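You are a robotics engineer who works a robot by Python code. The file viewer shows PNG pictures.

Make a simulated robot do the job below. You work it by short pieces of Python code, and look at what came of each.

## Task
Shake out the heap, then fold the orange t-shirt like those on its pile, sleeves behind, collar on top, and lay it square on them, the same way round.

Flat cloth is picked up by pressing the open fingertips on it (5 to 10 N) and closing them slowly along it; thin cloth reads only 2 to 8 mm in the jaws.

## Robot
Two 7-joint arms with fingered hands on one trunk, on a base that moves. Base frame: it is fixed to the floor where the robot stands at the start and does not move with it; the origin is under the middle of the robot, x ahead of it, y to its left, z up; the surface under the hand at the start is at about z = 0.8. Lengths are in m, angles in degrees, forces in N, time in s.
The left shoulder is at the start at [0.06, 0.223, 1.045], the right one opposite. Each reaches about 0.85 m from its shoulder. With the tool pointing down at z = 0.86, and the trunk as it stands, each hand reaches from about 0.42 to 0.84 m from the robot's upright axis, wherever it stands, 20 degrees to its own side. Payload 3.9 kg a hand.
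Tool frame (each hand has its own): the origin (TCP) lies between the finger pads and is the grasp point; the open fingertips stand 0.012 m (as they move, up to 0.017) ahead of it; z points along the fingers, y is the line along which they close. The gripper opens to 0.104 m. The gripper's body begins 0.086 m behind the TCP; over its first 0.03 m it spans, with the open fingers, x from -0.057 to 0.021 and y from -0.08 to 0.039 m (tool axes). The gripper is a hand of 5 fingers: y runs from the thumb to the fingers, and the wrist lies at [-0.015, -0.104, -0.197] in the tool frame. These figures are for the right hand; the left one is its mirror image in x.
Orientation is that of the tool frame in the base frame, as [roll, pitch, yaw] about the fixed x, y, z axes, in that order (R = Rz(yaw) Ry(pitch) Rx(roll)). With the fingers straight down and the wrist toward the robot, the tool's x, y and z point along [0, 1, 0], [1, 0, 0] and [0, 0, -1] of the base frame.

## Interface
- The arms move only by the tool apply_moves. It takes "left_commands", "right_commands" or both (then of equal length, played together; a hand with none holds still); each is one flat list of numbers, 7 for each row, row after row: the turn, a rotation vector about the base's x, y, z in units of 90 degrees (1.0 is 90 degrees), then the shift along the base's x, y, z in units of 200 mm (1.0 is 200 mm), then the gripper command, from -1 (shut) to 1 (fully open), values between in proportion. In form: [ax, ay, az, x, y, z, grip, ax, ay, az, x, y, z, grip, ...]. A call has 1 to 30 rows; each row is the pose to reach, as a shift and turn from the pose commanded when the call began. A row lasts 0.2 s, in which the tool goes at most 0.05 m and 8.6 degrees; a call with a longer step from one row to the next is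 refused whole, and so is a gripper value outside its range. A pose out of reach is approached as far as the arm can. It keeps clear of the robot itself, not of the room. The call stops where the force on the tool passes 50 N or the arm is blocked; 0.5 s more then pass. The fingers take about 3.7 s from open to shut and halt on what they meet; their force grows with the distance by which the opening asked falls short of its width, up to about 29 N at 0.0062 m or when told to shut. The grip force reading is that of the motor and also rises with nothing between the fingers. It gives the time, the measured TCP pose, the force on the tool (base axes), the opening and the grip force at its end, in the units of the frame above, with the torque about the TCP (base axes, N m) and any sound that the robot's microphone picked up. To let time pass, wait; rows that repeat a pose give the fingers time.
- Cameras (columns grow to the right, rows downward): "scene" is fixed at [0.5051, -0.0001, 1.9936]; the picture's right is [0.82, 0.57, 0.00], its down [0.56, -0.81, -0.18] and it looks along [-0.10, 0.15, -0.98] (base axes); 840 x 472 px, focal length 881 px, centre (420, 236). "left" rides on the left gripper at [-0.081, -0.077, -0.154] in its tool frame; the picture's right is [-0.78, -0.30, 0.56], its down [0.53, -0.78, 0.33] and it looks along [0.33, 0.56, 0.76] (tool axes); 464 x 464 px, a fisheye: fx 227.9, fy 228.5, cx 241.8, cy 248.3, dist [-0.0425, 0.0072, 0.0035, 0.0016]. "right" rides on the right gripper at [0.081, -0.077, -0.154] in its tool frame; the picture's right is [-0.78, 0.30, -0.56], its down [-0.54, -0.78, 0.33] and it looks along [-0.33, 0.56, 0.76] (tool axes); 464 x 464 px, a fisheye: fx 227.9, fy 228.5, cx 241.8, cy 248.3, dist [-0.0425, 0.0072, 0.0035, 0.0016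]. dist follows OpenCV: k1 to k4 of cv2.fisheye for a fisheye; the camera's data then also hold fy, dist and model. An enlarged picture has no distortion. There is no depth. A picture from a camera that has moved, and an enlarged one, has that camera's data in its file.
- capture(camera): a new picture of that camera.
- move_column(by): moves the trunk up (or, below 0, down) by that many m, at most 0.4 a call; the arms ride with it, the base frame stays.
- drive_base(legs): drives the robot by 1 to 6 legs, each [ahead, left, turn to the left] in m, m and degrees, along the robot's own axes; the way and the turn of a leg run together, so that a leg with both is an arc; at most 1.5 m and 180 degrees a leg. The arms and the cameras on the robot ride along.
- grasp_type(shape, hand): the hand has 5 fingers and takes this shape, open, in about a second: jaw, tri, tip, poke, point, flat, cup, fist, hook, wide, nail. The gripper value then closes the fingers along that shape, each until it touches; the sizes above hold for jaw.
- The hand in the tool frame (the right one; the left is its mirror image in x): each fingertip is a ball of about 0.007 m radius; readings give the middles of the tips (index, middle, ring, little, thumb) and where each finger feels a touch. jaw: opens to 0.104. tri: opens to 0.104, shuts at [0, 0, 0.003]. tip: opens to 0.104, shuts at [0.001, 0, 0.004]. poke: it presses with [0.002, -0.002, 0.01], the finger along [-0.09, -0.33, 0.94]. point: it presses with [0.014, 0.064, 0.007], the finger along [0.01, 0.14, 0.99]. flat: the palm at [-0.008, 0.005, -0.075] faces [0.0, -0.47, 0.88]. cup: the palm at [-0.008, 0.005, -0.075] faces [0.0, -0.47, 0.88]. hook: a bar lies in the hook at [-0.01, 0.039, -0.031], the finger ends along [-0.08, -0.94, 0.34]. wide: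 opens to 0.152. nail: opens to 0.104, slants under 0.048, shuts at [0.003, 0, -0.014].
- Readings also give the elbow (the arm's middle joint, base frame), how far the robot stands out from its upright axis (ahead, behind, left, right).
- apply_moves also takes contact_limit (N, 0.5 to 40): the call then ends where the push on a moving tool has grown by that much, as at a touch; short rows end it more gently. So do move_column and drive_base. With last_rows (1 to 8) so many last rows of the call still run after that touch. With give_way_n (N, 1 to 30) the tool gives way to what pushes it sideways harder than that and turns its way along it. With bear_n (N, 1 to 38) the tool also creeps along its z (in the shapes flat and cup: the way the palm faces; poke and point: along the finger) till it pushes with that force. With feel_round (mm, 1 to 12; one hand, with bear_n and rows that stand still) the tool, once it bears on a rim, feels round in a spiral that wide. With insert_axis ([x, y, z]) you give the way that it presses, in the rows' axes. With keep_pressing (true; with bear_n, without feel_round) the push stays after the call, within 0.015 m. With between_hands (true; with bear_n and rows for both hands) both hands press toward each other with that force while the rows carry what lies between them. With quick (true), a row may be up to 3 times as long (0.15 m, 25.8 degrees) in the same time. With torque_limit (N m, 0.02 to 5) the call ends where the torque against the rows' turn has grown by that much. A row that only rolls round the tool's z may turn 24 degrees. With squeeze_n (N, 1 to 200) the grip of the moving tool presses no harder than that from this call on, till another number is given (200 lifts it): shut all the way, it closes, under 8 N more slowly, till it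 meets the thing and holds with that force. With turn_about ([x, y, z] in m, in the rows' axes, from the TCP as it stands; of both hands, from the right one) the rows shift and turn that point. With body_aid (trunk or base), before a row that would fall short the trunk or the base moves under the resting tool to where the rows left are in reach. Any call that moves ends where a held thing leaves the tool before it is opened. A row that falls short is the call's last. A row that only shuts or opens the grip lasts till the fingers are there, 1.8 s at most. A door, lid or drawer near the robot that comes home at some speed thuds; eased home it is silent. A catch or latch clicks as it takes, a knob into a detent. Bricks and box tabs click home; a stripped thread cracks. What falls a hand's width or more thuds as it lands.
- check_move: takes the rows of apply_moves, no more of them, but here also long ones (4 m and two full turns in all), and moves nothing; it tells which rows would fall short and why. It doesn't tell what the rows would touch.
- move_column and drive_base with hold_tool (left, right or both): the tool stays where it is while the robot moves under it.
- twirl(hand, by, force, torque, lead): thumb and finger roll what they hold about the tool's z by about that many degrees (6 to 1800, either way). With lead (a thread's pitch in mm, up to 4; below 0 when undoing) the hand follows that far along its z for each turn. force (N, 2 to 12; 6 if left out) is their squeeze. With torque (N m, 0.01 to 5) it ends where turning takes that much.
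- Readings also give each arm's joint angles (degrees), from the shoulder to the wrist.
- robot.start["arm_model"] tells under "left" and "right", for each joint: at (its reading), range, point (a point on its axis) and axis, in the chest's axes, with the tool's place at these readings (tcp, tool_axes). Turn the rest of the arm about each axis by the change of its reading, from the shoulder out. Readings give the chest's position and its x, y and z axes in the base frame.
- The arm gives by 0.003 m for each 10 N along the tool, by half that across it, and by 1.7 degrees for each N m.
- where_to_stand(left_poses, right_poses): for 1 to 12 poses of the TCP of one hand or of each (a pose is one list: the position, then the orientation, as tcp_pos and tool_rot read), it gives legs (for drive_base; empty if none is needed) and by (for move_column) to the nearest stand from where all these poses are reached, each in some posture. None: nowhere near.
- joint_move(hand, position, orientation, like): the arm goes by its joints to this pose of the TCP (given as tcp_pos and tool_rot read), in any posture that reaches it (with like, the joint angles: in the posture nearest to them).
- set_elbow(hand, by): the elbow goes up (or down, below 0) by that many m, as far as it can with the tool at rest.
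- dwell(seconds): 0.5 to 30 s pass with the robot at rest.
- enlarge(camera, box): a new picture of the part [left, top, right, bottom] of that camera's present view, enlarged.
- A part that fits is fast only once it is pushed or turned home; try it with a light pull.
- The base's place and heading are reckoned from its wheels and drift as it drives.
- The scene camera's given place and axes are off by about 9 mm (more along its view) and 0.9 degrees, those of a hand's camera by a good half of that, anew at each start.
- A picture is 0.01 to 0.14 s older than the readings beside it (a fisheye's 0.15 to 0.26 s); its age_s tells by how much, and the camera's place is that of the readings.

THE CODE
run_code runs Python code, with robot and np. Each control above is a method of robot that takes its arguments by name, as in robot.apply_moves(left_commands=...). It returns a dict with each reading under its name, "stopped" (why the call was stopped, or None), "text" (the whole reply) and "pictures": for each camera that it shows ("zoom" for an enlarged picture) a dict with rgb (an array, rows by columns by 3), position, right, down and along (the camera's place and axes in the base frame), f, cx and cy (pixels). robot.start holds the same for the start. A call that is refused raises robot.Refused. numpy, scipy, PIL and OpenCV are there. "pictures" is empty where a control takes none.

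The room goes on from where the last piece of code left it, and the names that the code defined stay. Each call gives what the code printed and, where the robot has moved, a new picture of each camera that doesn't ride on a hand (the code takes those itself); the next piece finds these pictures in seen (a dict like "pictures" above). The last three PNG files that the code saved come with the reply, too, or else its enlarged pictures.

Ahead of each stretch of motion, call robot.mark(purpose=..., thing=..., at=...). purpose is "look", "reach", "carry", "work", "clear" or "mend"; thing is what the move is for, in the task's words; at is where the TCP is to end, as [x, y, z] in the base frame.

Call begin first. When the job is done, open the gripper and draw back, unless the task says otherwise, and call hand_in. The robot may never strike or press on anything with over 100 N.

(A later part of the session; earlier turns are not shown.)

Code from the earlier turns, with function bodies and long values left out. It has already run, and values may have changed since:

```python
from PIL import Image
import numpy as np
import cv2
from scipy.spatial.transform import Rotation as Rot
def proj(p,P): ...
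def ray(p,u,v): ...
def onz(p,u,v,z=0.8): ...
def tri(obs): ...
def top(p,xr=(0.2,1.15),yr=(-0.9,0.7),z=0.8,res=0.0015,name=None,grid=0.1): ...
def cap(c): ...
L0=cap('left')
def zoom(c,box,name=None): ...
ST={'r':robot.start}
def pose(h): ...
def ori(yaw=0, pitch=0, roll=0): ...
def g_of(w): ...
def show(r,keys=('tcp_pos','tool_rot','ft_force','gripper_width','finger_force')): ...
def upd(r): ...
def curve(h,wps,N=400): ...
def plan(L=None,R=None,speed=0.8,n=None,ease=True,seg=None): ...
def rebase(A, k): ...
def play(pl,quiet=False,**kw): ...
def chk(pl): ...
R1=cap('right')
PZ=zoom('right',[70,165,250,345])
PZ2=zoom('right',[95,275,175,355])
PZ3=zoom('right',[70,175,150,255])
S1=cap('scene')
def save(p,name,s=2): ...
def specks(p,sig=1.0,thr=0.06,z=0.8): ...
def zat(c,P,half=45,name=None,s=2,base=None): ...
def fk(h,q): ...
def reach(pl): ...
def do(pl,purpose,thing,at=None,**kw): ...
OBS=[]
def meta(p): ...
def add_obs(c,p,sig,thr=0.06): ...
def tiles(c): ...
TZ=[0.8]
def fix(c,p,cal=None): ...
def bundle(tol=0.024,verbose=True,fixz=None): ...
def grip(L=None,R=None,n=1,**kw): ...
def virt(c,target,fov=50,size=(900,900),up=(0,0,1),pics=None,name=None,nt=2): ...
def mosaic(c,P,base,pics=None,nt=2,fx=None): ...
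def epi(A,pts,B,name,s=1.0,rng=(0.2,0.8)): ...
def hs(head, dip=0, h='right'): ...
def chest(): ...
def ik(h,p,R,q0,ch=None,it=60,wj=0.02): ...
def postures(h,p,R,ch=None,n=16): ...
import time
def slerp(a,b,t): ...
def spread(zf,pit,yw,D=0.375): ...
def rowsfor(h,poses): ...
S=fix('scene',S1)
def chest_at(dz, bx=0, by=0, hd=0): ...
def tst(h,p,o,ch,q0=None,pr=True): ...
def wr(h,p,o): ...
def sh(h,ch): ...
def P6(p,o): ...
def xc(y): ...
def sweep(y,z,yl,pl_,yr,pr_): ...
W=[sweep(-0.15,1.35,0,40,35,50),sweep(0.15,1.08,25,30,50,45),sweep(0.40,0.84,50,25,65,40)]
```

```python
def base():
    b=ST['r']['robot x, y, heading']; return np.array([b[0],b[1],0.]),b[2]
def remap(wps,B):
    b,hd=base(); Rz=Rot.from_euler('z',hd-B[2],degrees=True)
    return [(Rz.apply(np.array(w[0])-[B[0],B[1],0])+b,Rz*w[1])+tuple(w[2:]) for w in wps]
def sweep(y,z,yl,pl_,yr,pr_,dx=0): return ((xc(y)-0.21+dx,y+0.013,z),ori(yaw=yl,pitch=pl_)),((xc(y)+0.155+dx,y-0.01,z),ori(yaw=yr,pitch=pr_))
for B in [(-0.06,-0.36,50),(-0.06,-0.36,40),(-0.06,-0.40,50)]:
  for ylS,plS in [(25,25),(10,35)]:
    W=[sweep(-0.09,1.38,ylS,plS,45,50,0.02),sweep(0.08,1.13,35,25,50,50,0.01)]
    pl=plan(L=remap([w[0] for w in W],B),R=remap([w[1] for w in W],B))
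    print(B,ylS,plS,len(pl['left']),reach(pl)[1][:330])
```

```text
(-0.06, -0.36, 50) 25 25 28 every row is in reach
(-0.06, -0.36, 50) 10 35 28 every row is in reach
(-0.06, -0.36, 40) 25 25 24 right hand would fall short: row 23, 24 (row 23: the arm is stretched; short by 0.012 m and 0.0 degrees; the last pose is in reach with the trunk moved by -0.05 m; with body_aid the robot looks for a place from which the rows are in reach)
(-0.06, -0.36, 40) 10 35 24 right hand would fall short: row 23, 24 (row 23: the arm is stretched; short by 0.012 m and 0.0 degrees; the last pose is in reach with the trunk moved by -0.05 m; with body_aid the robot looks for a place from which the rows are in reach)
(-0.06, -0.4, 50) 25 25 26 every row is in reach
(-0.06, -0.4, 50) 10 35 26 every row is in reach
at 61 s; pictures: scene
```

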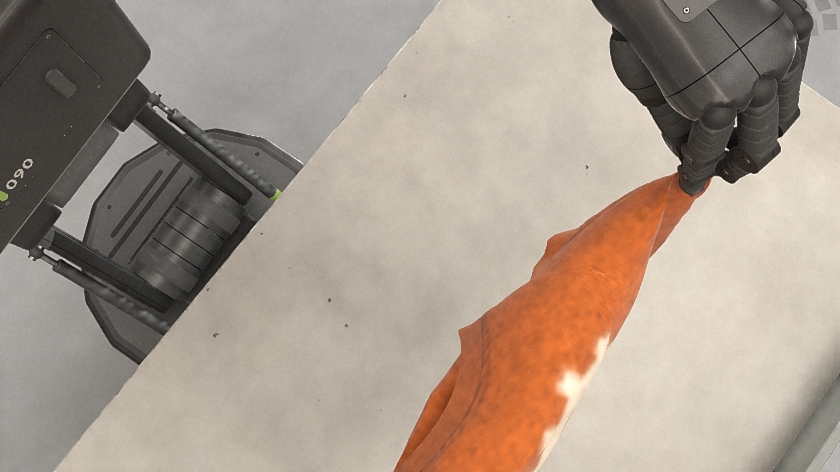

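```python
print(sum(add_obs('right',p,2.0) for p in tiles('right')), sum(add_obs('left',p,2.0) for p in tiles('left')), sum(add_obs('scene',p,2.0) for p in tiles('scene')))
SP=bundle(0.012,fixz=0.8003)
for o in sorted(OBS,key=lambda o:o['X'][1]):
    X=onz(fix(o['c'],o['p']),o['u'],o['v'],TZ[0])[:2]; d=np.linalg.norm(SP-X,axis=1)
    if d.min()<0.03: print(o['c'],np.round(X,3),np.round((X-SP[d.argmin()])*1000,1),round(o['d'],2),np.round(o['p']['position'],2))
```

```text
7 4 12
n 15 cost 24.97887595646986 rms 0.6618682559197513 max 6.480348472121728 z 0.7998004115876838 +- 0.0007583294685159986
scene [-0.5  0.8  2.9] [0.02 0.3  0.72]
left [ 0.2  4.3 10.8] [-0.22  0.31  0.12]
right [ 4.1 -2.1  5.2] [ 0.16 -0.66  0.09]
right [ 0.724 -0.741] [-0.3 -0.4] 0.11 [ 0.4  -0.15  1.61]
right [ 0.723 -0.741] [-0.6 -0.4] 0.13 [ 0.4  -0.15  1.61]
right [ 0.268 -0.745] [-0.5 -0. ] 0.14 [ 0.25 -0.27  1.41]
right [ 0.268 -0.745] [-0.3  0. ] 0.13 [ 0.25 -0.27  1.41]
right [ 0.267 -0.745] [-0.6 -0.2] 0.16 [ 0.25 -0.27  1.21]
right [ 0.269 -0.745] [0.7 0.1] 0.22 [ 0.31 -0.56  1.23]
right [ 0.725 -0.741] [0.5 0.2] 0.22 [ 0.31 -0.56  1.23]
left [ 0.538 -0.34 ] [-0.3 -0.9] 0.08 [0.29 0.18 1.07]
left [ 0.538 -0.34 ] [-0.2 -0.8] 0.12 [0.29 0.18 1.07]
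left [ 0.538 -0.338] [-0.3  0.7] 0.1 [0.4  0.15 1.61]
right [ 0.538 -0.339] [ 0.1 -0.2] 0.09 [ 0.4  -0.15  1.61]
right [ 0.539 -0.339] [ 0.5 -0. ] 0.08 [ 0.25 -0.27  1.41]
right [ 0.539 -0.339] [0.4 0. ] 0.1 [ 0.25 -0.27  1.41]
right [ 0.539 -0.339] [0.3 0.2] 0.2 [ 0.25 -0.27  1.41]
right [ 0.538 -0.339] [0.1 0.2] 0.22 [ 0.25 -0.27  1.21]
right [ 0.729 -0.219] [0.3 0.1] 0.07 [ 0.25 -0.27  1.41]
right [ 0.728 -0.22 ] [-0.2 -0.1] 0.07 [ 0.25 -0.27  1.21]
right [ 0.728 -0.219] [-0.1  0. ] 0.06 [ 0.25 -0.27  1.21]
left [ 0.729 -0.171] [-0.4 -0. ] 0.06 [0.33 0.13 1.14]
right [ 0.729 -0.171] [0.3 0.1] 0.08 [ 0.25 -0.27  1.21]
right [ 0.729 -0.171] [0.3 0.2] 0.09 [ 0.25 -0.27  1.21]
left [ 0.399 -0.078] [-0.1  0.1] 0.09 [0.29 0.18 1.07]
scene [ 0.399 -0.078] [-0.1  0. ] 0.1 [ 0.51 -0.    1.99]
scene [ 0.399 -0.078] [-0.   0.1] 0.1 [ 0.51 -0.    1.99]
right [ 0.399 -0.079] [ 0.3 -0.1] 0.07 [ 0.25 -0.27  1.41]
right [ 0.399 -0.079] [ 0.  -0.1] 0.06 [ 0.4  -0.15  1.61]
right [ 0.399 -0.079] [ 0.1 -0.2] 0.08 [ 0.25 -0.27  1.21]
left [ 0.475 -0.043] [ 0.1 -0.2] 0.07 [0.29 0.18 1.07]
left [ 0.475 -0.043] [ 0.1 -0.1] 0.08 [0.29 0.18 1.07]
left [ 0.475 -0.042] [0.6 0.7] 0.07 [0.38 0.24 1.22]
left [ 0.474 -0.043] [-0.7  0.2] 0.07 [0.33 0.13 1.14]
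right [ 0.475 -0.044] [-0.2 -0.6] 0.07 [ 0.25 -0.27  1.21]
left [ 0.556 -0.035] [-0.1 -0.1] 0.07 [0.29 0.18 1.07]
left [ 0.556 -0.035] [ 0.  -0.1] 0.08 [0.29 0.18 1.07]
left [ 0.556 -0.034] [0.4 0.6] 0.07 [0.38 0.24 1.22]
scene [ 0.475 -0.043] [ 0.1 -0.2] 0.12 [ 0.51 -0.    1.99]
scene [ 0.475 -0.043] [ 0.1 -0.2] 0.11 [ 0.51 -0.    1.99]
right [ 0.475 -0.042] [-0.2  0.6] 0.05 [ 0.42 -0.    1.17]
left [ 0.555 -0.035] [-0.6  0.2] 0.13 [0.33 0.13 1.14]
scene [ 0.556 -0.035] [ 0.2 -0.1] 0.17 [ 0.51 -0.    1.99]
left [ 0.594 -0.021] [-0.3  0.5] 0.19 [0.4  0.15 1.61]
scene [ 0.594 -0.022] [ 0.  -0.1] 0.32 [ 0.51 -0.    1.99]
left [0.374 0.024] [0.6 0.7] 0.23 [0.38 0.24 1.22]
scene [0.373 0.023] [-0.  0.] 0.37 [ 0.51 -0.    1.99]
scene [0.373 0.023] [-0.  0.] 0.37 [ 0.51 -0.    1.99]
right [0.373 0.023] [-0.1 -0.2] 0.24 [ 0.42 -0.    1.17]
right [0.373 0.023] [-0.2 -0.2] 0.26 [ 0.42 -0.    1.17]
scene [0.334 0.039] [-0.   0.1] 0.44 [ 0.51 -0.    1.99]
scene [0.334 0.039] [0.  0.1] 0.43 [ 0.51 -0.    1.99]
right [0.334 0.039] [ 0.  -0.2] 0.32 [ 0.42 -0.    1.17]
right [0.334 0.039] [-0.  -0.1] 0.37 [ 0.42 -0.    1.17]
scene [0.256 0.335] [ 0. -0.] 0.33 [ 0.51 -0.    1.99]
left [0.256 0.336] [-0.   0.1] 0.16 [0.38 0.24 1.22]
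scene [0.53  0.384] [ 4.4 -8.4] 0.07 [ 0.51 -0.    1.99]
scene [0.529 0.384] [ 4.3 -8.3] 0.08 [ 0.51 -0.    1.99]
left [0.529 0.384] [ 3.9 -8.2] 0.06 [0.33 0.13 1.14]
left [0.525 0.392] [-0.3  0.2] 0.21 [0.4  0.15 1.61]
scene [0.525 0.392] [-0.2  0.1] 0.43 [ 0.51 -0.    1.99]
scene [0.525 0.392] [-0.1  0.1] 0.44 [ 0.51 -0.    1.99]
left [0.526 0.392] [0.6 0.2] 0.17 [0.38 0.24 1.22]
left [0.525 0.392] [-0.3  0.1] 0.36 [0.33 0.13 1.14]
left [0.525 0.392] [-0.5  0.2] 0.38 [0.33 0.13 1.14]
left [0.525 0.392] [-0.1  0. ] 0.29 [0.29 0.18 1.07]
left [0.525 0.392] [-0.2  0.1] 0.3 [0.29 0.18 1.07]
left [0.666 0.494] [-0.2  0. ] 0.18 [0.4  0.15 1.61]
scene [0.666 0.494] [-0.  -0.1] 0.34 [ 0.51 -0.    1.99]
scene [0.666 0.494] [-0.  -0.1] 0.34 [ 0.51 -0.    1.99]
left [0.667 0.495] [1.  1.2] 0.1 [0.38 0.24 1.22]
left [0.666 0.494] [-0.4 -0.2] 0.14 [0.33 0.13 1.14]
left [0.666 0.494] [-0.3 -0.4] 0.1 [0.29 0.18 1.07]
left [0.559 0.626] [-0.1  0.1] 0.34 [0.33 0.13 1.14]
left [0.559 0.626] [-0.2  0.2] 0.22 [0.33 0.13 1.14]
left [0.559 0.625] [-0.  -0.1] 0.17 [0.29 0.18 1.07]
left [0.559 0.625] [ 0.2 -0.1] 0.25 [0.29 0.18 1.07]
at 61 s; pictures: 264_zoom.png, 265_zoom.png, 266_zoom.png
```

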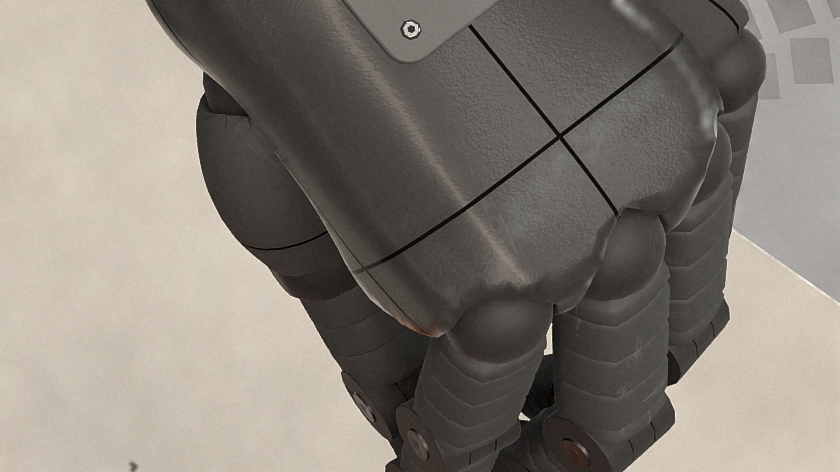

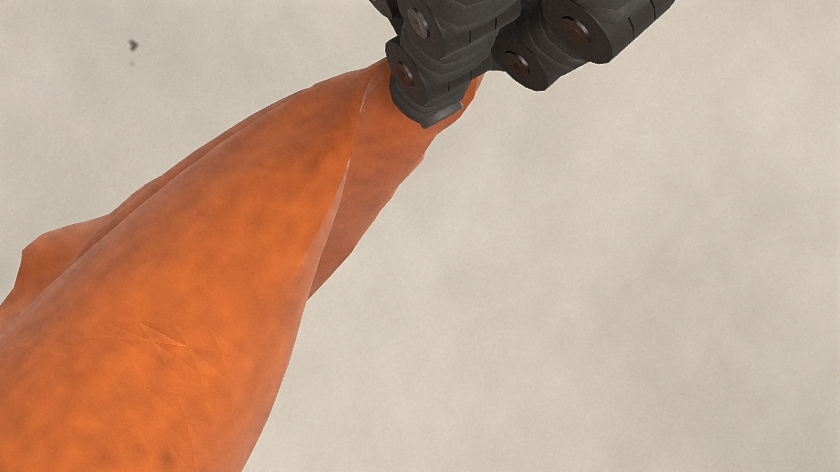

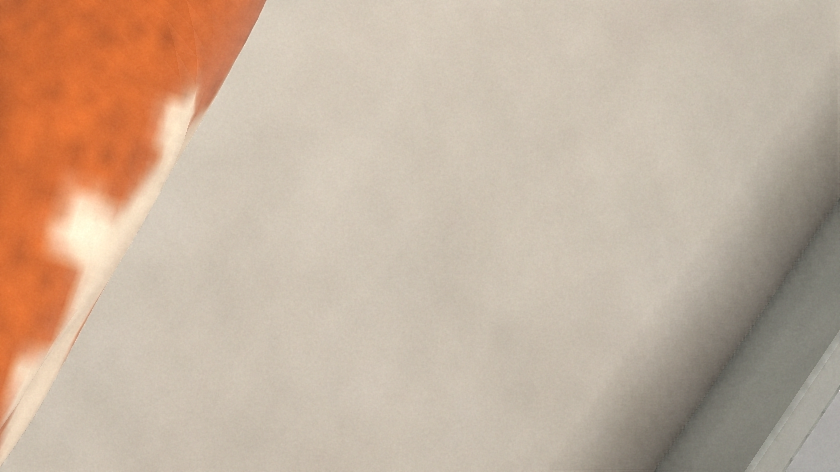

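```python
SP=bundle(0.005,fixz=0.8003)
allX=[onz(fix(o['c'],o['p']),o['u'],o['v'],TZ[0])[:2] for o in OBS]
from scipy.cluster.hierarchy import fcluster,linkage
lab=fcluster(linkage(np.array(allX),'single'),0.004,'distance')
MAP=np.array([np.mean([x for x,l in zip(allX,lab) if l==k],0) for k in set(lab)]); print(np.round(MAP,3).tolist())
def grid(xr,yr,z,res):
    xs=xr[1]-(np.arange(int((xr[1]-xr[0])/res))+.5)*res; ys=yr[1]-(np.arange(int((yr[1]-yr[0])/res))+.5)*res
    X,Y=np.meshgrid(xs,ys,indexing='ij'); return np.stack([X,Y,np.full_like(X,z)],-1)
def drawgrid(im,xr,yr,res,g=0.1):
    ov=im.copy()
    xsg=np.arange(np.ceil(xr[0]/g)*g,xr[1],g); ysg=np.arange(np.ceil(yr[0]/g)*g,yr[1],g)
    for x in xsg: r=int(round((xr[1]-x)/res)); cv2.line(ov,(0,r),(im.shape[1],r),(0,90,255),1)
    for y in ysg: c=int(round((yr[1]-y)/res)); cv2.line(ov,(c,0),(c,im.shape[0]),(0,90,255),1)
    im=cv2.addWeighted(im,0.75,ov,0.25,0)
    for x in xsg: cv2.putText(im,f'{x:.2f}',(2,int(round((xr[1]-x)/res))-2),0,0.45,(0,0,255),1)
    for y in ysg: cv2.putText(im,f'{y:.2f}',(int(round((yr[1]-y)/res))+2,12),0,0.45,(0,0,255),1)
    return im
def topv(c,xr,yr,z=0.803,res=0.001,name=None,nt=3,pics=None,g=0.1,fx=None):
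    P=grid(xr,yr,z,res); im=mosaic(c,P,cap(c) if pics is None else pics[0],pics,nt,fx)
    if name: Image.fromarray(drawgrid(im,xr,yr,res,g) if g else im).save(name)
    return im
VP=virt('right',(0.46,-0.84,0.85),fov=34,size=(900,900),name='a.png',nt=2); PP5=mosaic.last
```

```text
n 15 cost 11.886541051935394 rms 0.21002337085129838 max 3.1183913766908575 z 0.7996658895825048 +- 0.000824129163021617
scene [-0.3  0.8  3.5] [0.02 0.28 0.71]
left [ 0.4  4.5 10.9] [-0.23  0.32  0.11]
right [ 4.  -1.9  5.3] [ 0.16 -0.67  0.09]
[[0.724, -0.741], [0.313, 0.518], [0.321, 0.515], [0.256, 0.335], [0.234, 0.399], [0.538, -0.339], [0.529, 0.384], [0.525, 0.392], [0.547, 0.242], [0.558, 0.223], [0.666, 0.494], [0.559, 0.625], [0.688, 0.647], [0.728, -0.219], [0.729, -0.171], [0.264, 0.044], [0.334, 0.039], [0.373, 0.024], [0.399, -0.079], [0.475, -0.043], [0.555, -0.035], [0.594, -0.022], [0.569, 0.002], [0.234, -0.086], [0.198, -0.518], [0.19, -0.519], [0.268, -0.745], [0.259, -0.974]]
at 61 s; pictures: a.png
```

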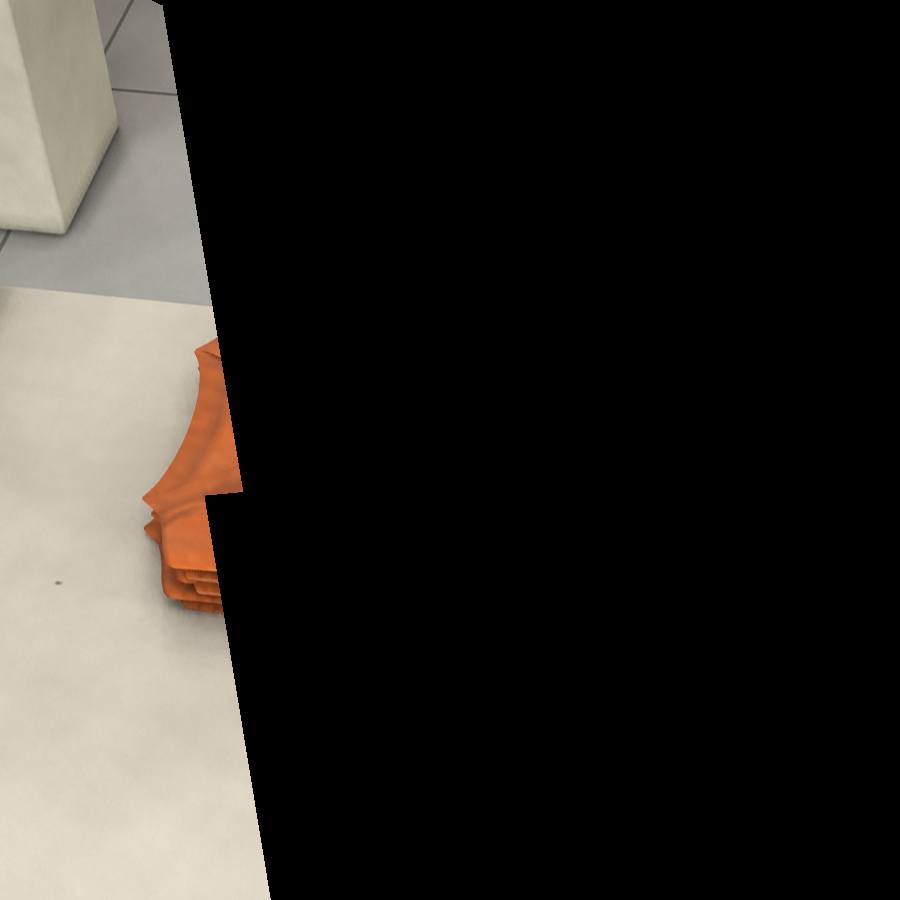

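```python
PZc=fix('right',PZ)
for nm,a,b in [('tipL',(143,498),(277,160)),('tipR',(195,351),(528,167)),('corner',(170,568),(160,195))]:
    print(nm,*tri([(VP,*a),(PZc,b[0]/2,b[1]/2)]))
im=topv('right',(0.26,0.72),(-1.04,-0.64),z=0.862,res=0.0005,name='a.png',pics=[R1,PZ,PZ2,PZ3],g=0.05)
```

```text
tipL [ 0.66751309 -0.78609454  0.84253327] [7.838321502343388e-05, 7.83832150235771e-05]
tipR [ 0.66061982 -0.93419417  0.84011861] [0.00012528387400478897, 0.00012528387400476191]
corner [ 0.63398347 -0.72067768  0.85518811] [0.002037581994077573, 0.002037581994077613]
at 61 s; pictures: a.png
```

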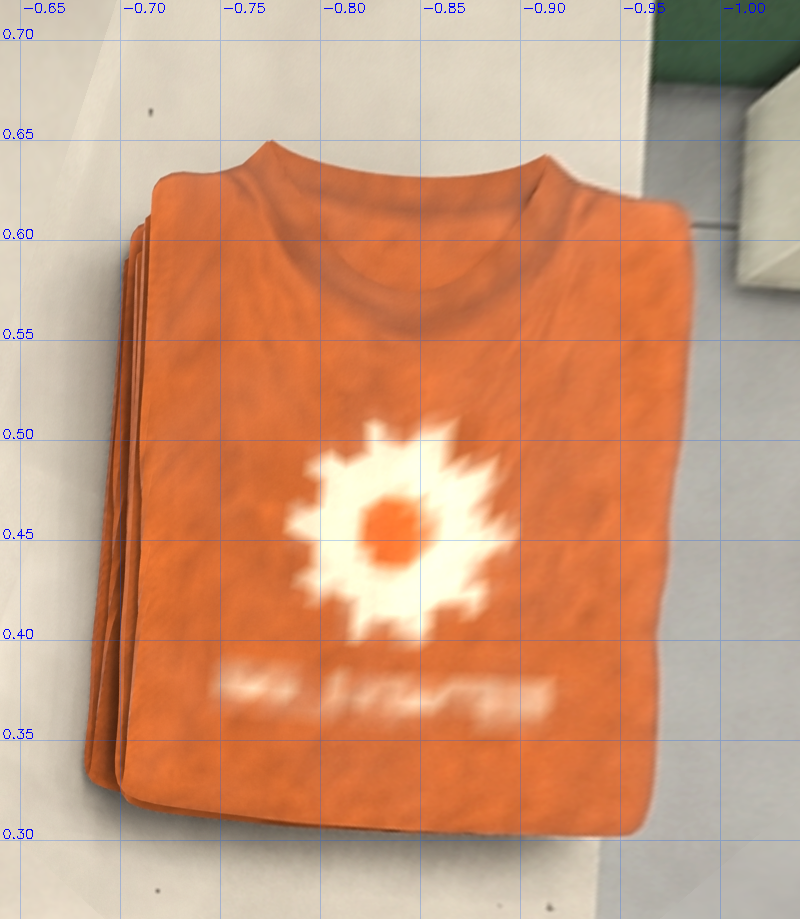

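```python
def leg_to(x,y,hd):
    b,h0=base(); d=Rot.from_euler('z',-h0,degrees=True).apply(np.array([x,y,0])-b); th=np.radians(hd-h0)
    k=1 if abs(th)<1e-6 else (th/2)/np.sin(th/2)
    v=Rot.from_euler('z',-th/2).apply(d)*k
    return [float(v[0]),float(v[1]),float(hd-h0)]
lg=leg_to(-0.06,-0.40,50); print(lg)
robot.mark(purpose='carry',thing='orange t-shirt, to lay it out on the table',at=[0.16,0.15,1.52])
r=upd(robot.drive_base(legs=[lg])); show(r); print(r['robot x, y, heading'])
```

```text
[-0.2264226301600926, -0.34655903257625287, 50.0]
t 64.4 stopped: None
  left tcp_pos=[0.1651, 0.1454, 1.5204] tool_rot=[150.0, -0.2, 121.2] ft_force=[0.7, -0.2, -0.6] gripper_width=0.0 finger_force=29.0
  right tcp_pos=[0.4449, -0.0918, 1.52] tool_rot=[149.7, 0.0, 157.5] ft_force=[0.1, 0.3, -0.9] gripper_width=0.0003 finger_force=28.9
[-0.0626, -0.3999, 49.4]
at 64 s; pictures: scene
```

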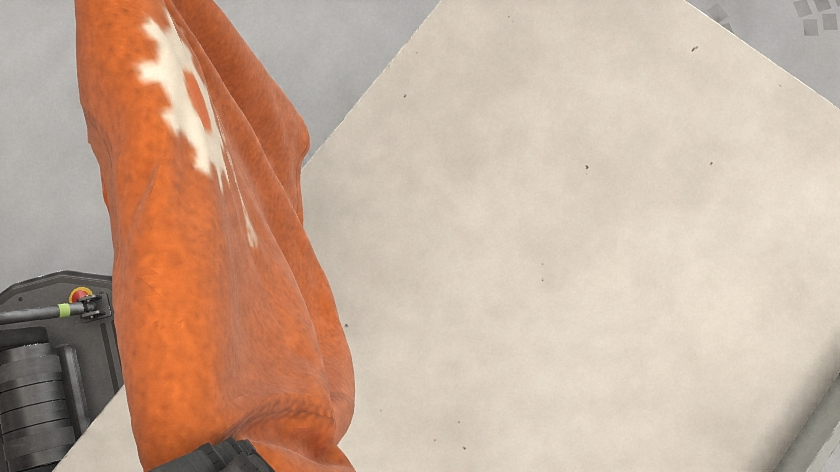

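```python
W=[sweep(-0.13,1.39,25,25,45,50,0.02),sweep(0.045,1.13,40,25,52,50,0.01)]
Lw=[((0.27,0.02,1.49),ori(yaw=28,pitch=27))]+[w[0] for w in W]
Rw=[((0.60,-0.125,1.49),ori(yaw=56,pitch=40))]+[w[1] for w in W]
pl=plan(L=Lw,R=Rw,speed=0.85)
dd=np.linalg.norm(pose('left')[0]+pl['left'][:,3:6]*.2-pose('right')[0]-pl['right'][:,3:6]*.2,axis=1); print(len(dd),dd.min(),dd.max())
r=do(pl,'carry','orange t-shirt, lay it out face down'); print(r['left_joint angles'],r['right_joint angles'])
save(cap('left'),'a.png'); save(cap('right'),'b.png')
```

```text
25 0.35862146387403243 0.36644358121359394
t 73.1 stopped: None
  left tcp_pos=[0.3376, 0.0574, 1.1304] tool_rot=[155.2, -0.3, 129.8] ft_force=[0.7, -0.2, -0.2] gripper_width=0.0 finger_force=28.7
  right tcp_pos=[0.7021, 0.035, 1.1308] tool_rot=[130.2, -0.1, 141.9] ft_force=[0.3, -0.1, -0.8] gripper_width=0.0003 finger_force=28.6
[82.2, 20.8, -77.6, 95.0, 27.3, -72.2, 67.4] [73.3, 26.1, -60.2, 40.3, 8.6, -9.0, 54.9]
at 73 s; pictures: scene, a.png, b.png
```

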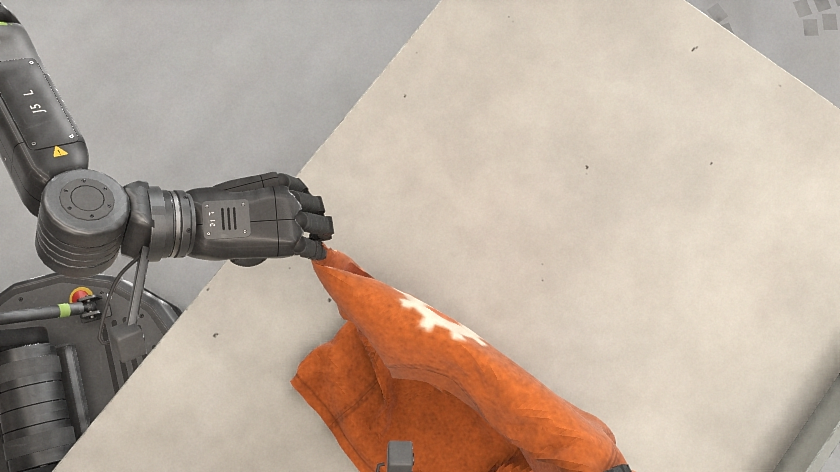

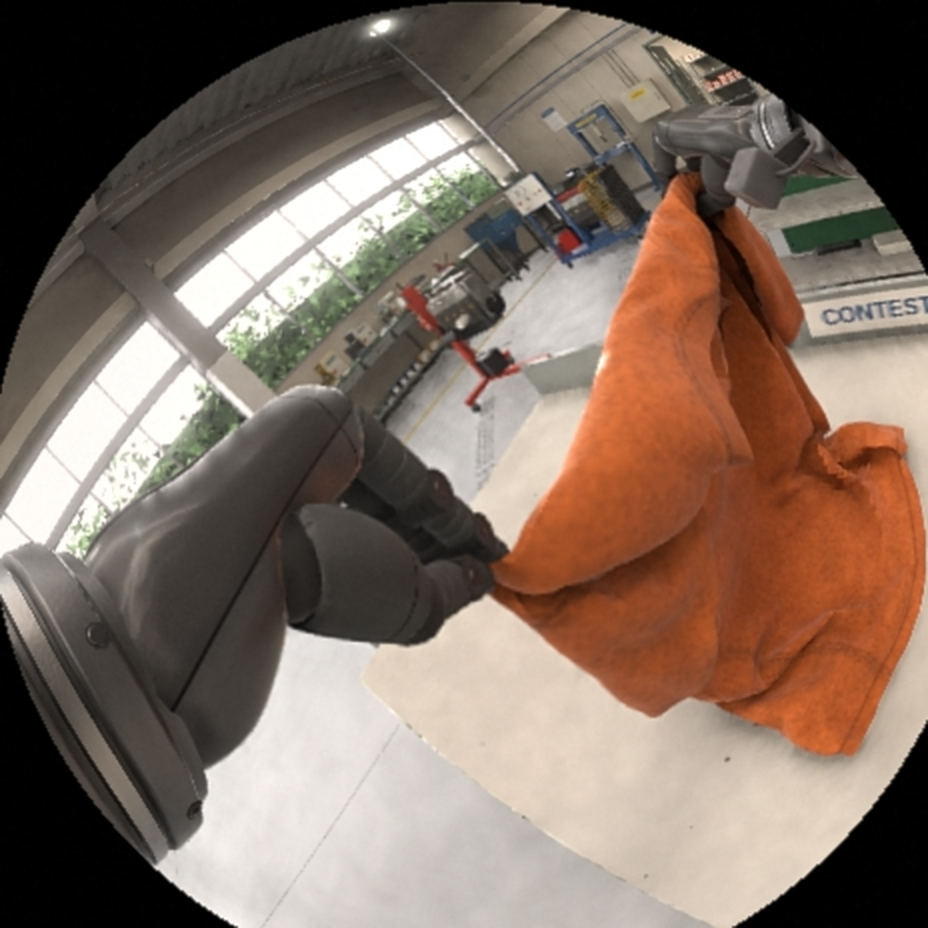

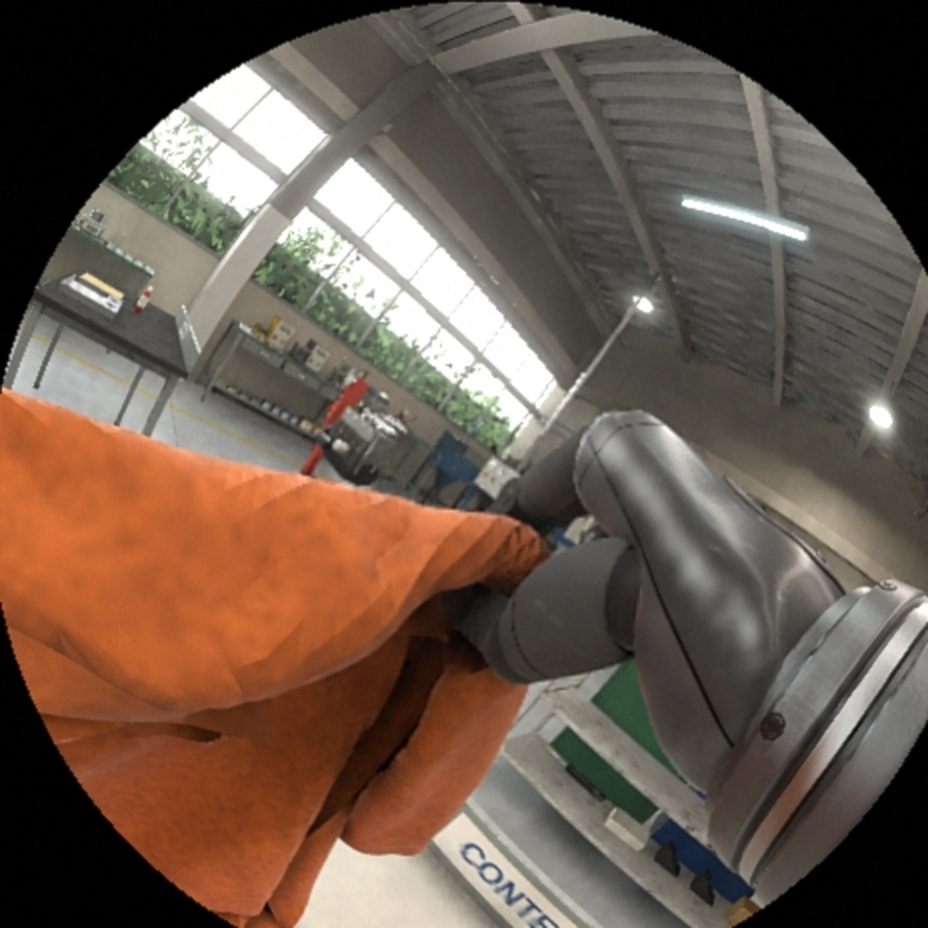

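```python
b,hd=base()
robot.mark(purpose='carry',thing='orange t-shirt, lay it out face down',at=[0.35,0.46,0.84])
r=upd(robot.drive_base(legs=[leg_to(b[0]+0.012,b[1]+0.19,hd)])); show(r)
r=upd(robot.move_column(by=-0.19)); show(r); print(r['robot x, y, heading'],r['chest position'],r['left_joint angles'],r['right_joint angles'])
save(cap('left'),'a.png')
```

```text
t 75.6 stopped: None
  left tcp_pos=[0.3474, 0.2506, 1.1302] tool_rot=[155.2, 0.0, 129.8] ft_force=[0.6, 0.6, -0.2] gripper_width=0.0 finger_force=28.7
  right tcp_pos=[0.7117, 0.228, 1.131] tool_rot=[130.2, -0.1, 142.0] ft_force=[-0.1, -0.2, -0.7] gripper_width=0.0003 finger_force=29.3
t 78.5 stopped: None
  left tcp_pos=[0.3473, 0.249, 0.9429] tool_rot=[155.1, 0.0, 129.7] ft_force=[0.5, 0.2, -0.3] gripper_width=0.0 finger_force=28.8
  right tcp_pos=[0.7105, 0.2265, 0.943] tool_rot=[130.1, 0.0, 141.8] ft_force=[0.7, 0.1, -0.2] gripper_width=0.0003 finger_force=28.7
[-0.0503, -0.2031, 49.3] [-0.0342, -0.1944, 1.0607] [66.9, 9.7, -46.0, 105.3, 9.8, -89.1, 42.7] [67.6, 28.3, -33.4, 62.9, 16.9, -23.0, 26.9]
at 79 s; pictures: scene, a.png
```

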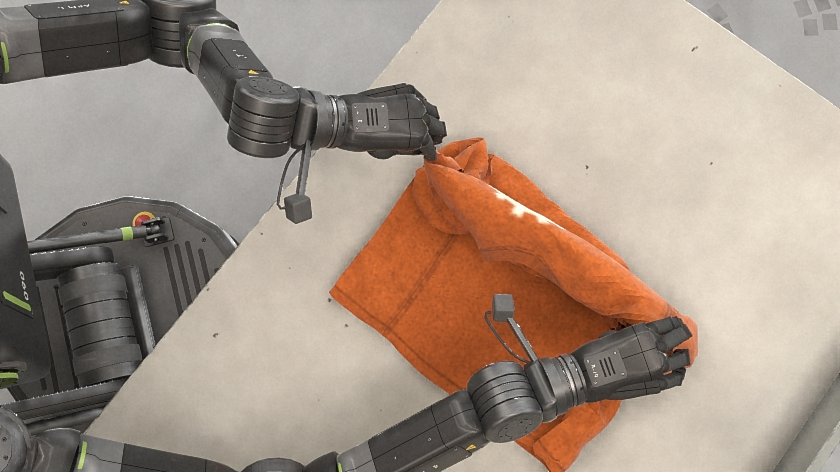

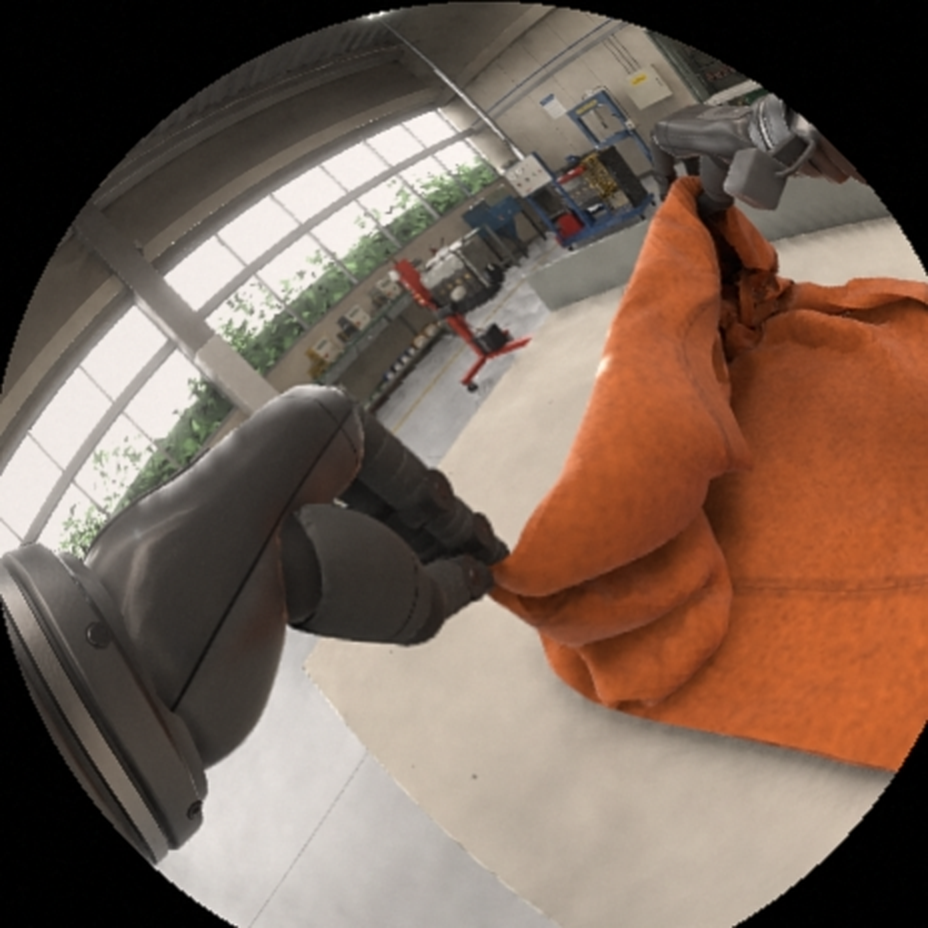

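```python
print([np.round(onz(fix('scene',S1),u,v)[:2],3) for u,v in [(331,292),(385,335),(550,470),(620,405)]])
b,hd=base()
r=upd(robot.drive_base(legs=[leg_to(b[0]+0.02,b[1]+0.215,hd)])); show(r); print(r['robot x, y, heading'])
topv('scene',(0.15,1.0),(-0.2,0.75),name='a.png')
save(cap('left'),'b.png')
```

```text
[array([0.33 , 0.049]), array([0.423, 0.042]), array([0.702, 0.018]), array([0.734, 0.14 ])]
t 81.7 stopped: None
  left tcp_pos=[0.3669, 0.4658, 0.9406] tool_rot=[155.3, 0.0, 129.7] ft_force=[0.4, -0.2, -0.3] gripper_width=0.0 finger_force=29.3
  right tcp_pos=[0.7313, 0.443, 0.9414] tool_rot=[130.2, -0.1, 141.9] ft_force=[0.2, -0.1, -0.8] gripper_width=0.0003 finger_force=29.0
[-0.0276, 0.0047, 49.5]
at 82 s; pictures: scene, a.png, b.png
```

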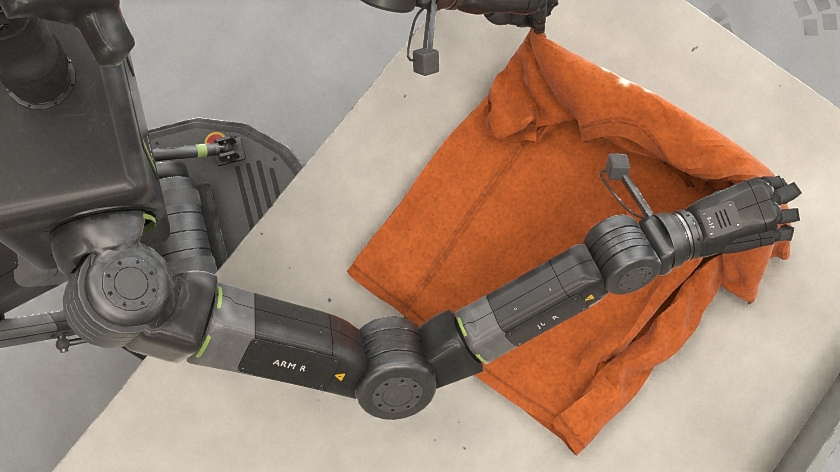

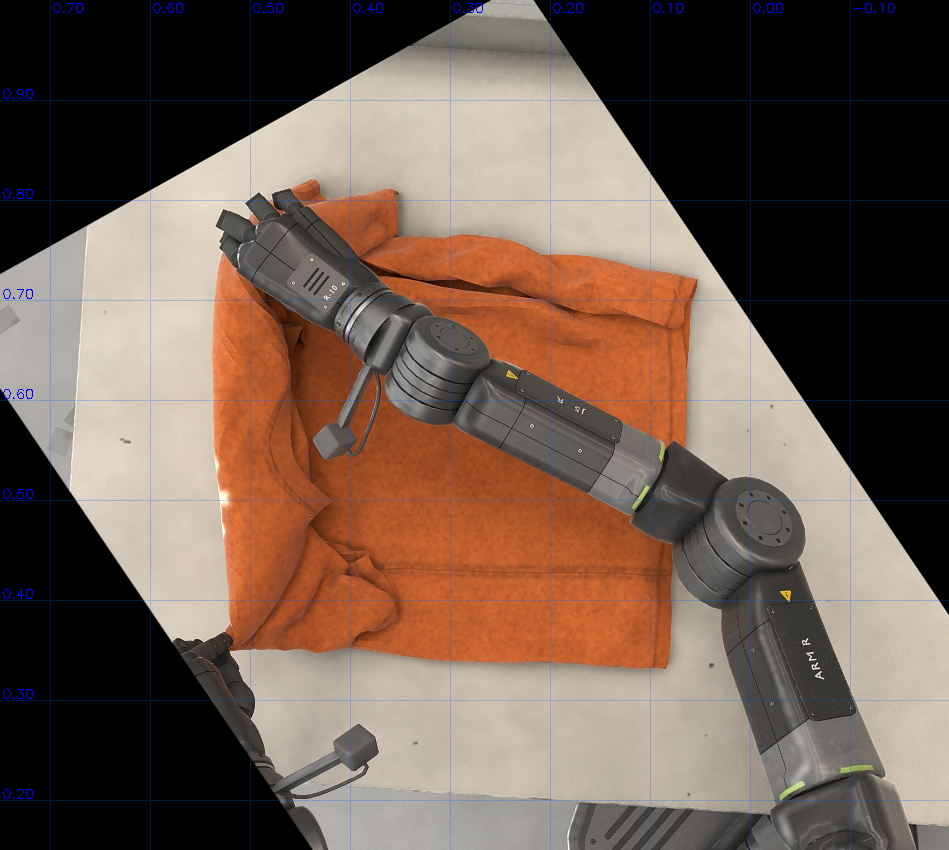

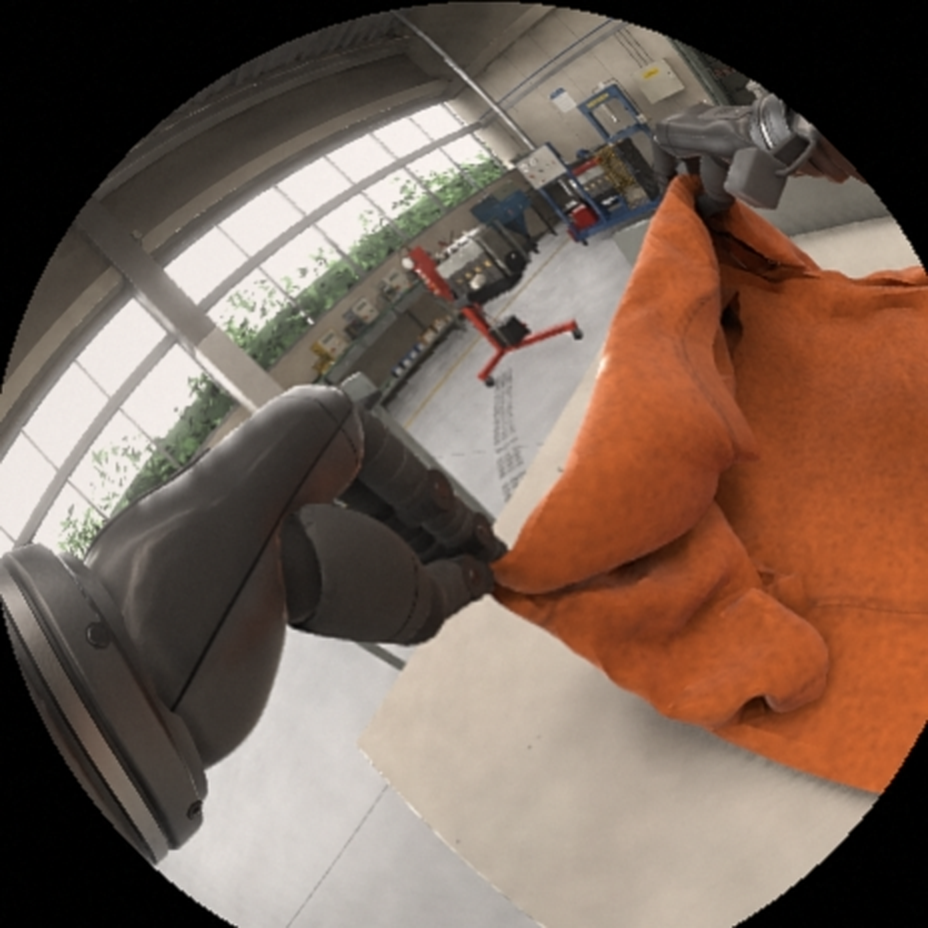

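```python
for dy,pt in [(0.06,40),(0.05,40),(0.04,42)]:
    pl=plan(L=[((0.368,0.466+dy,0.835),ori(yaw=40,pitch=22))],R=[((0.733,0.443+dy,0.838),ori(yaw=52,pitch=pt))],speed=0.6)
    ok,t=reach(pl); print(dy,pt,t[:200])
    if ok: break
r=do(pl,'carry','orange t-shirt, lay it out face down'); print(r['left_joint angles'],r['right_joint angles'])
save(cap('left'),'b.png'); save(cap('right'),'c.png')
```

```text
0.06 40 every row is in reach
t 84.2 stopped: None
  left tcp_pos=[0.3676, 0.5261, 0.8355] tool_rot=[157.8, 0.0, 129.8] ft_force=[0.3, -0.1, 0.0] gripper_width=0.0 finger_force=29.4
  right tcp_pos=[0.7327, 0.503, 0.837] tool_rot=[139.6, -0.1, 142.1] ft_force=[0.5, -0.1, -0.1] gripper_width=0.0003 finger_force=28.8
[58.1, 14.8, -46.1, 95.2, 8.7, -71.5, 40.6] [78.0, 15.0, -47.0, 27.3, 31.9, -9.9, 16.9]
at 85 s; pictures: scene, b.png, c.png
```

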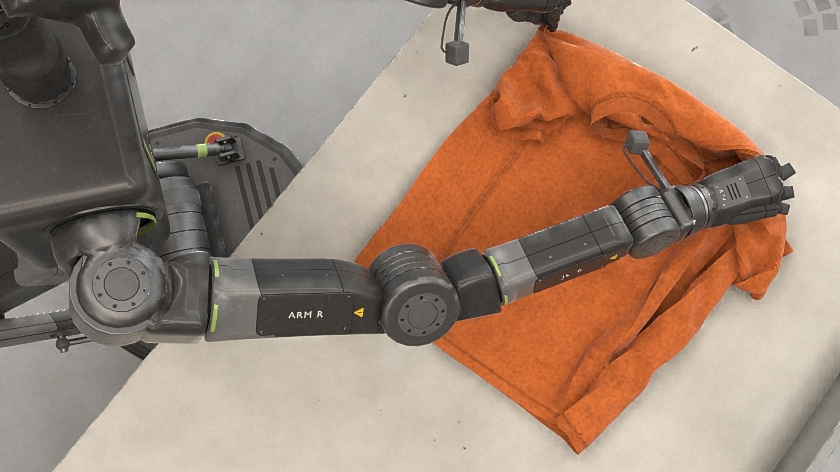

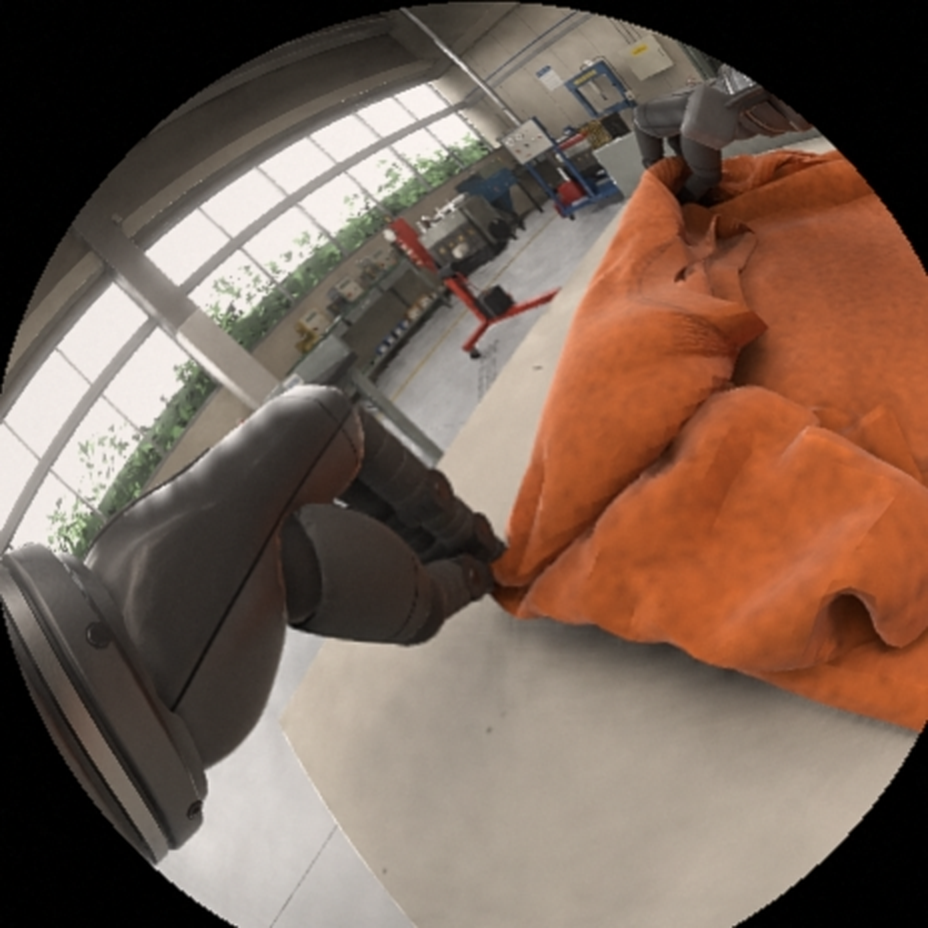

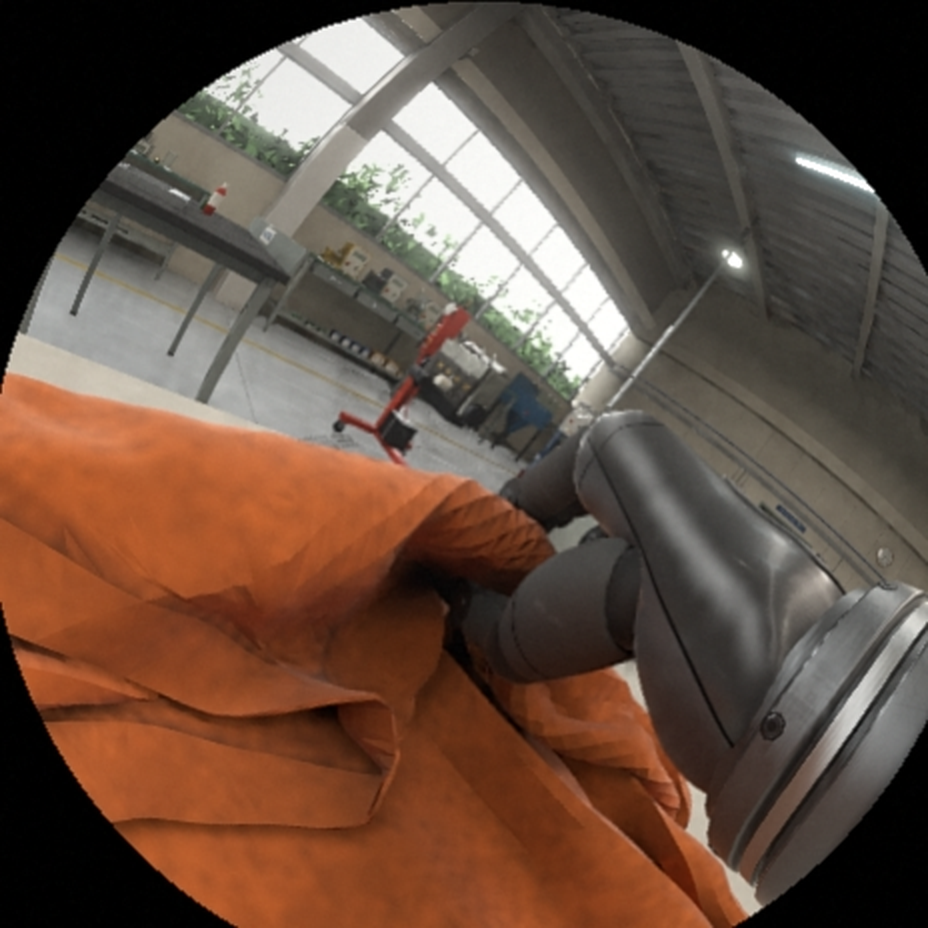

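```python
pL,oL=pose('left'); pR,oR=pose('right')
robot.mark(purpose='clear',thing='orange t-shirt',at=[0.35,0.49,0.98])
r=grip(L=g_of(0.045),R=g_of(0.045),n=1)
pl=plan(L=[(pL+[-0.008,-0.005,0.05],oL),((0.345,0.48,0.98),ori(yaw=35,pitch=12))],R=[(pR+[-0.005,-0.012,0.05],oR),((0.685,0.41,0.99),ori(yaw=48,pitch=25))],speed=0.6)
r=do(pl,'clear','orange t-shirt')
time.sleep(0.8)
topv('scene',(0.25,0.9),(0.0,0.7),name='a.png',res=0.0007)
topv('left',(0.25,0.9),(0.2,0.7),name='b.png',res=0.0007,z=0.815)
topv('right',(0.25,0.9),(0.2,0.7),name='c.png',res=0.0007,z=0.815)
```

```text
t 85.7 stopped: None
  left tcp_pos=[0.3675, 0.5263, 0.8348] tool_rot=[157.8, -0.1, 129.8] ft_force=[0.2, 0.2, 0.1] gripper_width=0.0453 finger_force=0.0
  right tcp_pos=[0.7327, 0.503, 0.8371] tool_rot=[139.7, 0.0, 142.0] ft_force=[0.3, 0.1, 0.1] gripper_width=0.0443 finger_force=0.1
t 88.7 stopped: None
  left tcp_pos=[0.3454, 0.4799, 0.9801] tool_rot=[167.9, 0.0, 125.4] ft_force=[0.2, 0.4, -0.2] gripper_width=0.045 finger_force=0.1
  right tcp_pos=[0.685, 0.4107, 0.9896] tool_rot=[155.1, 0.0, 138.3] ft_force=[0.5, 0.2, -0.2] gripper_width=0.0446 finger_force=0.1
at 89 s; pictures: scene, a.png, b.png, c.png
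```

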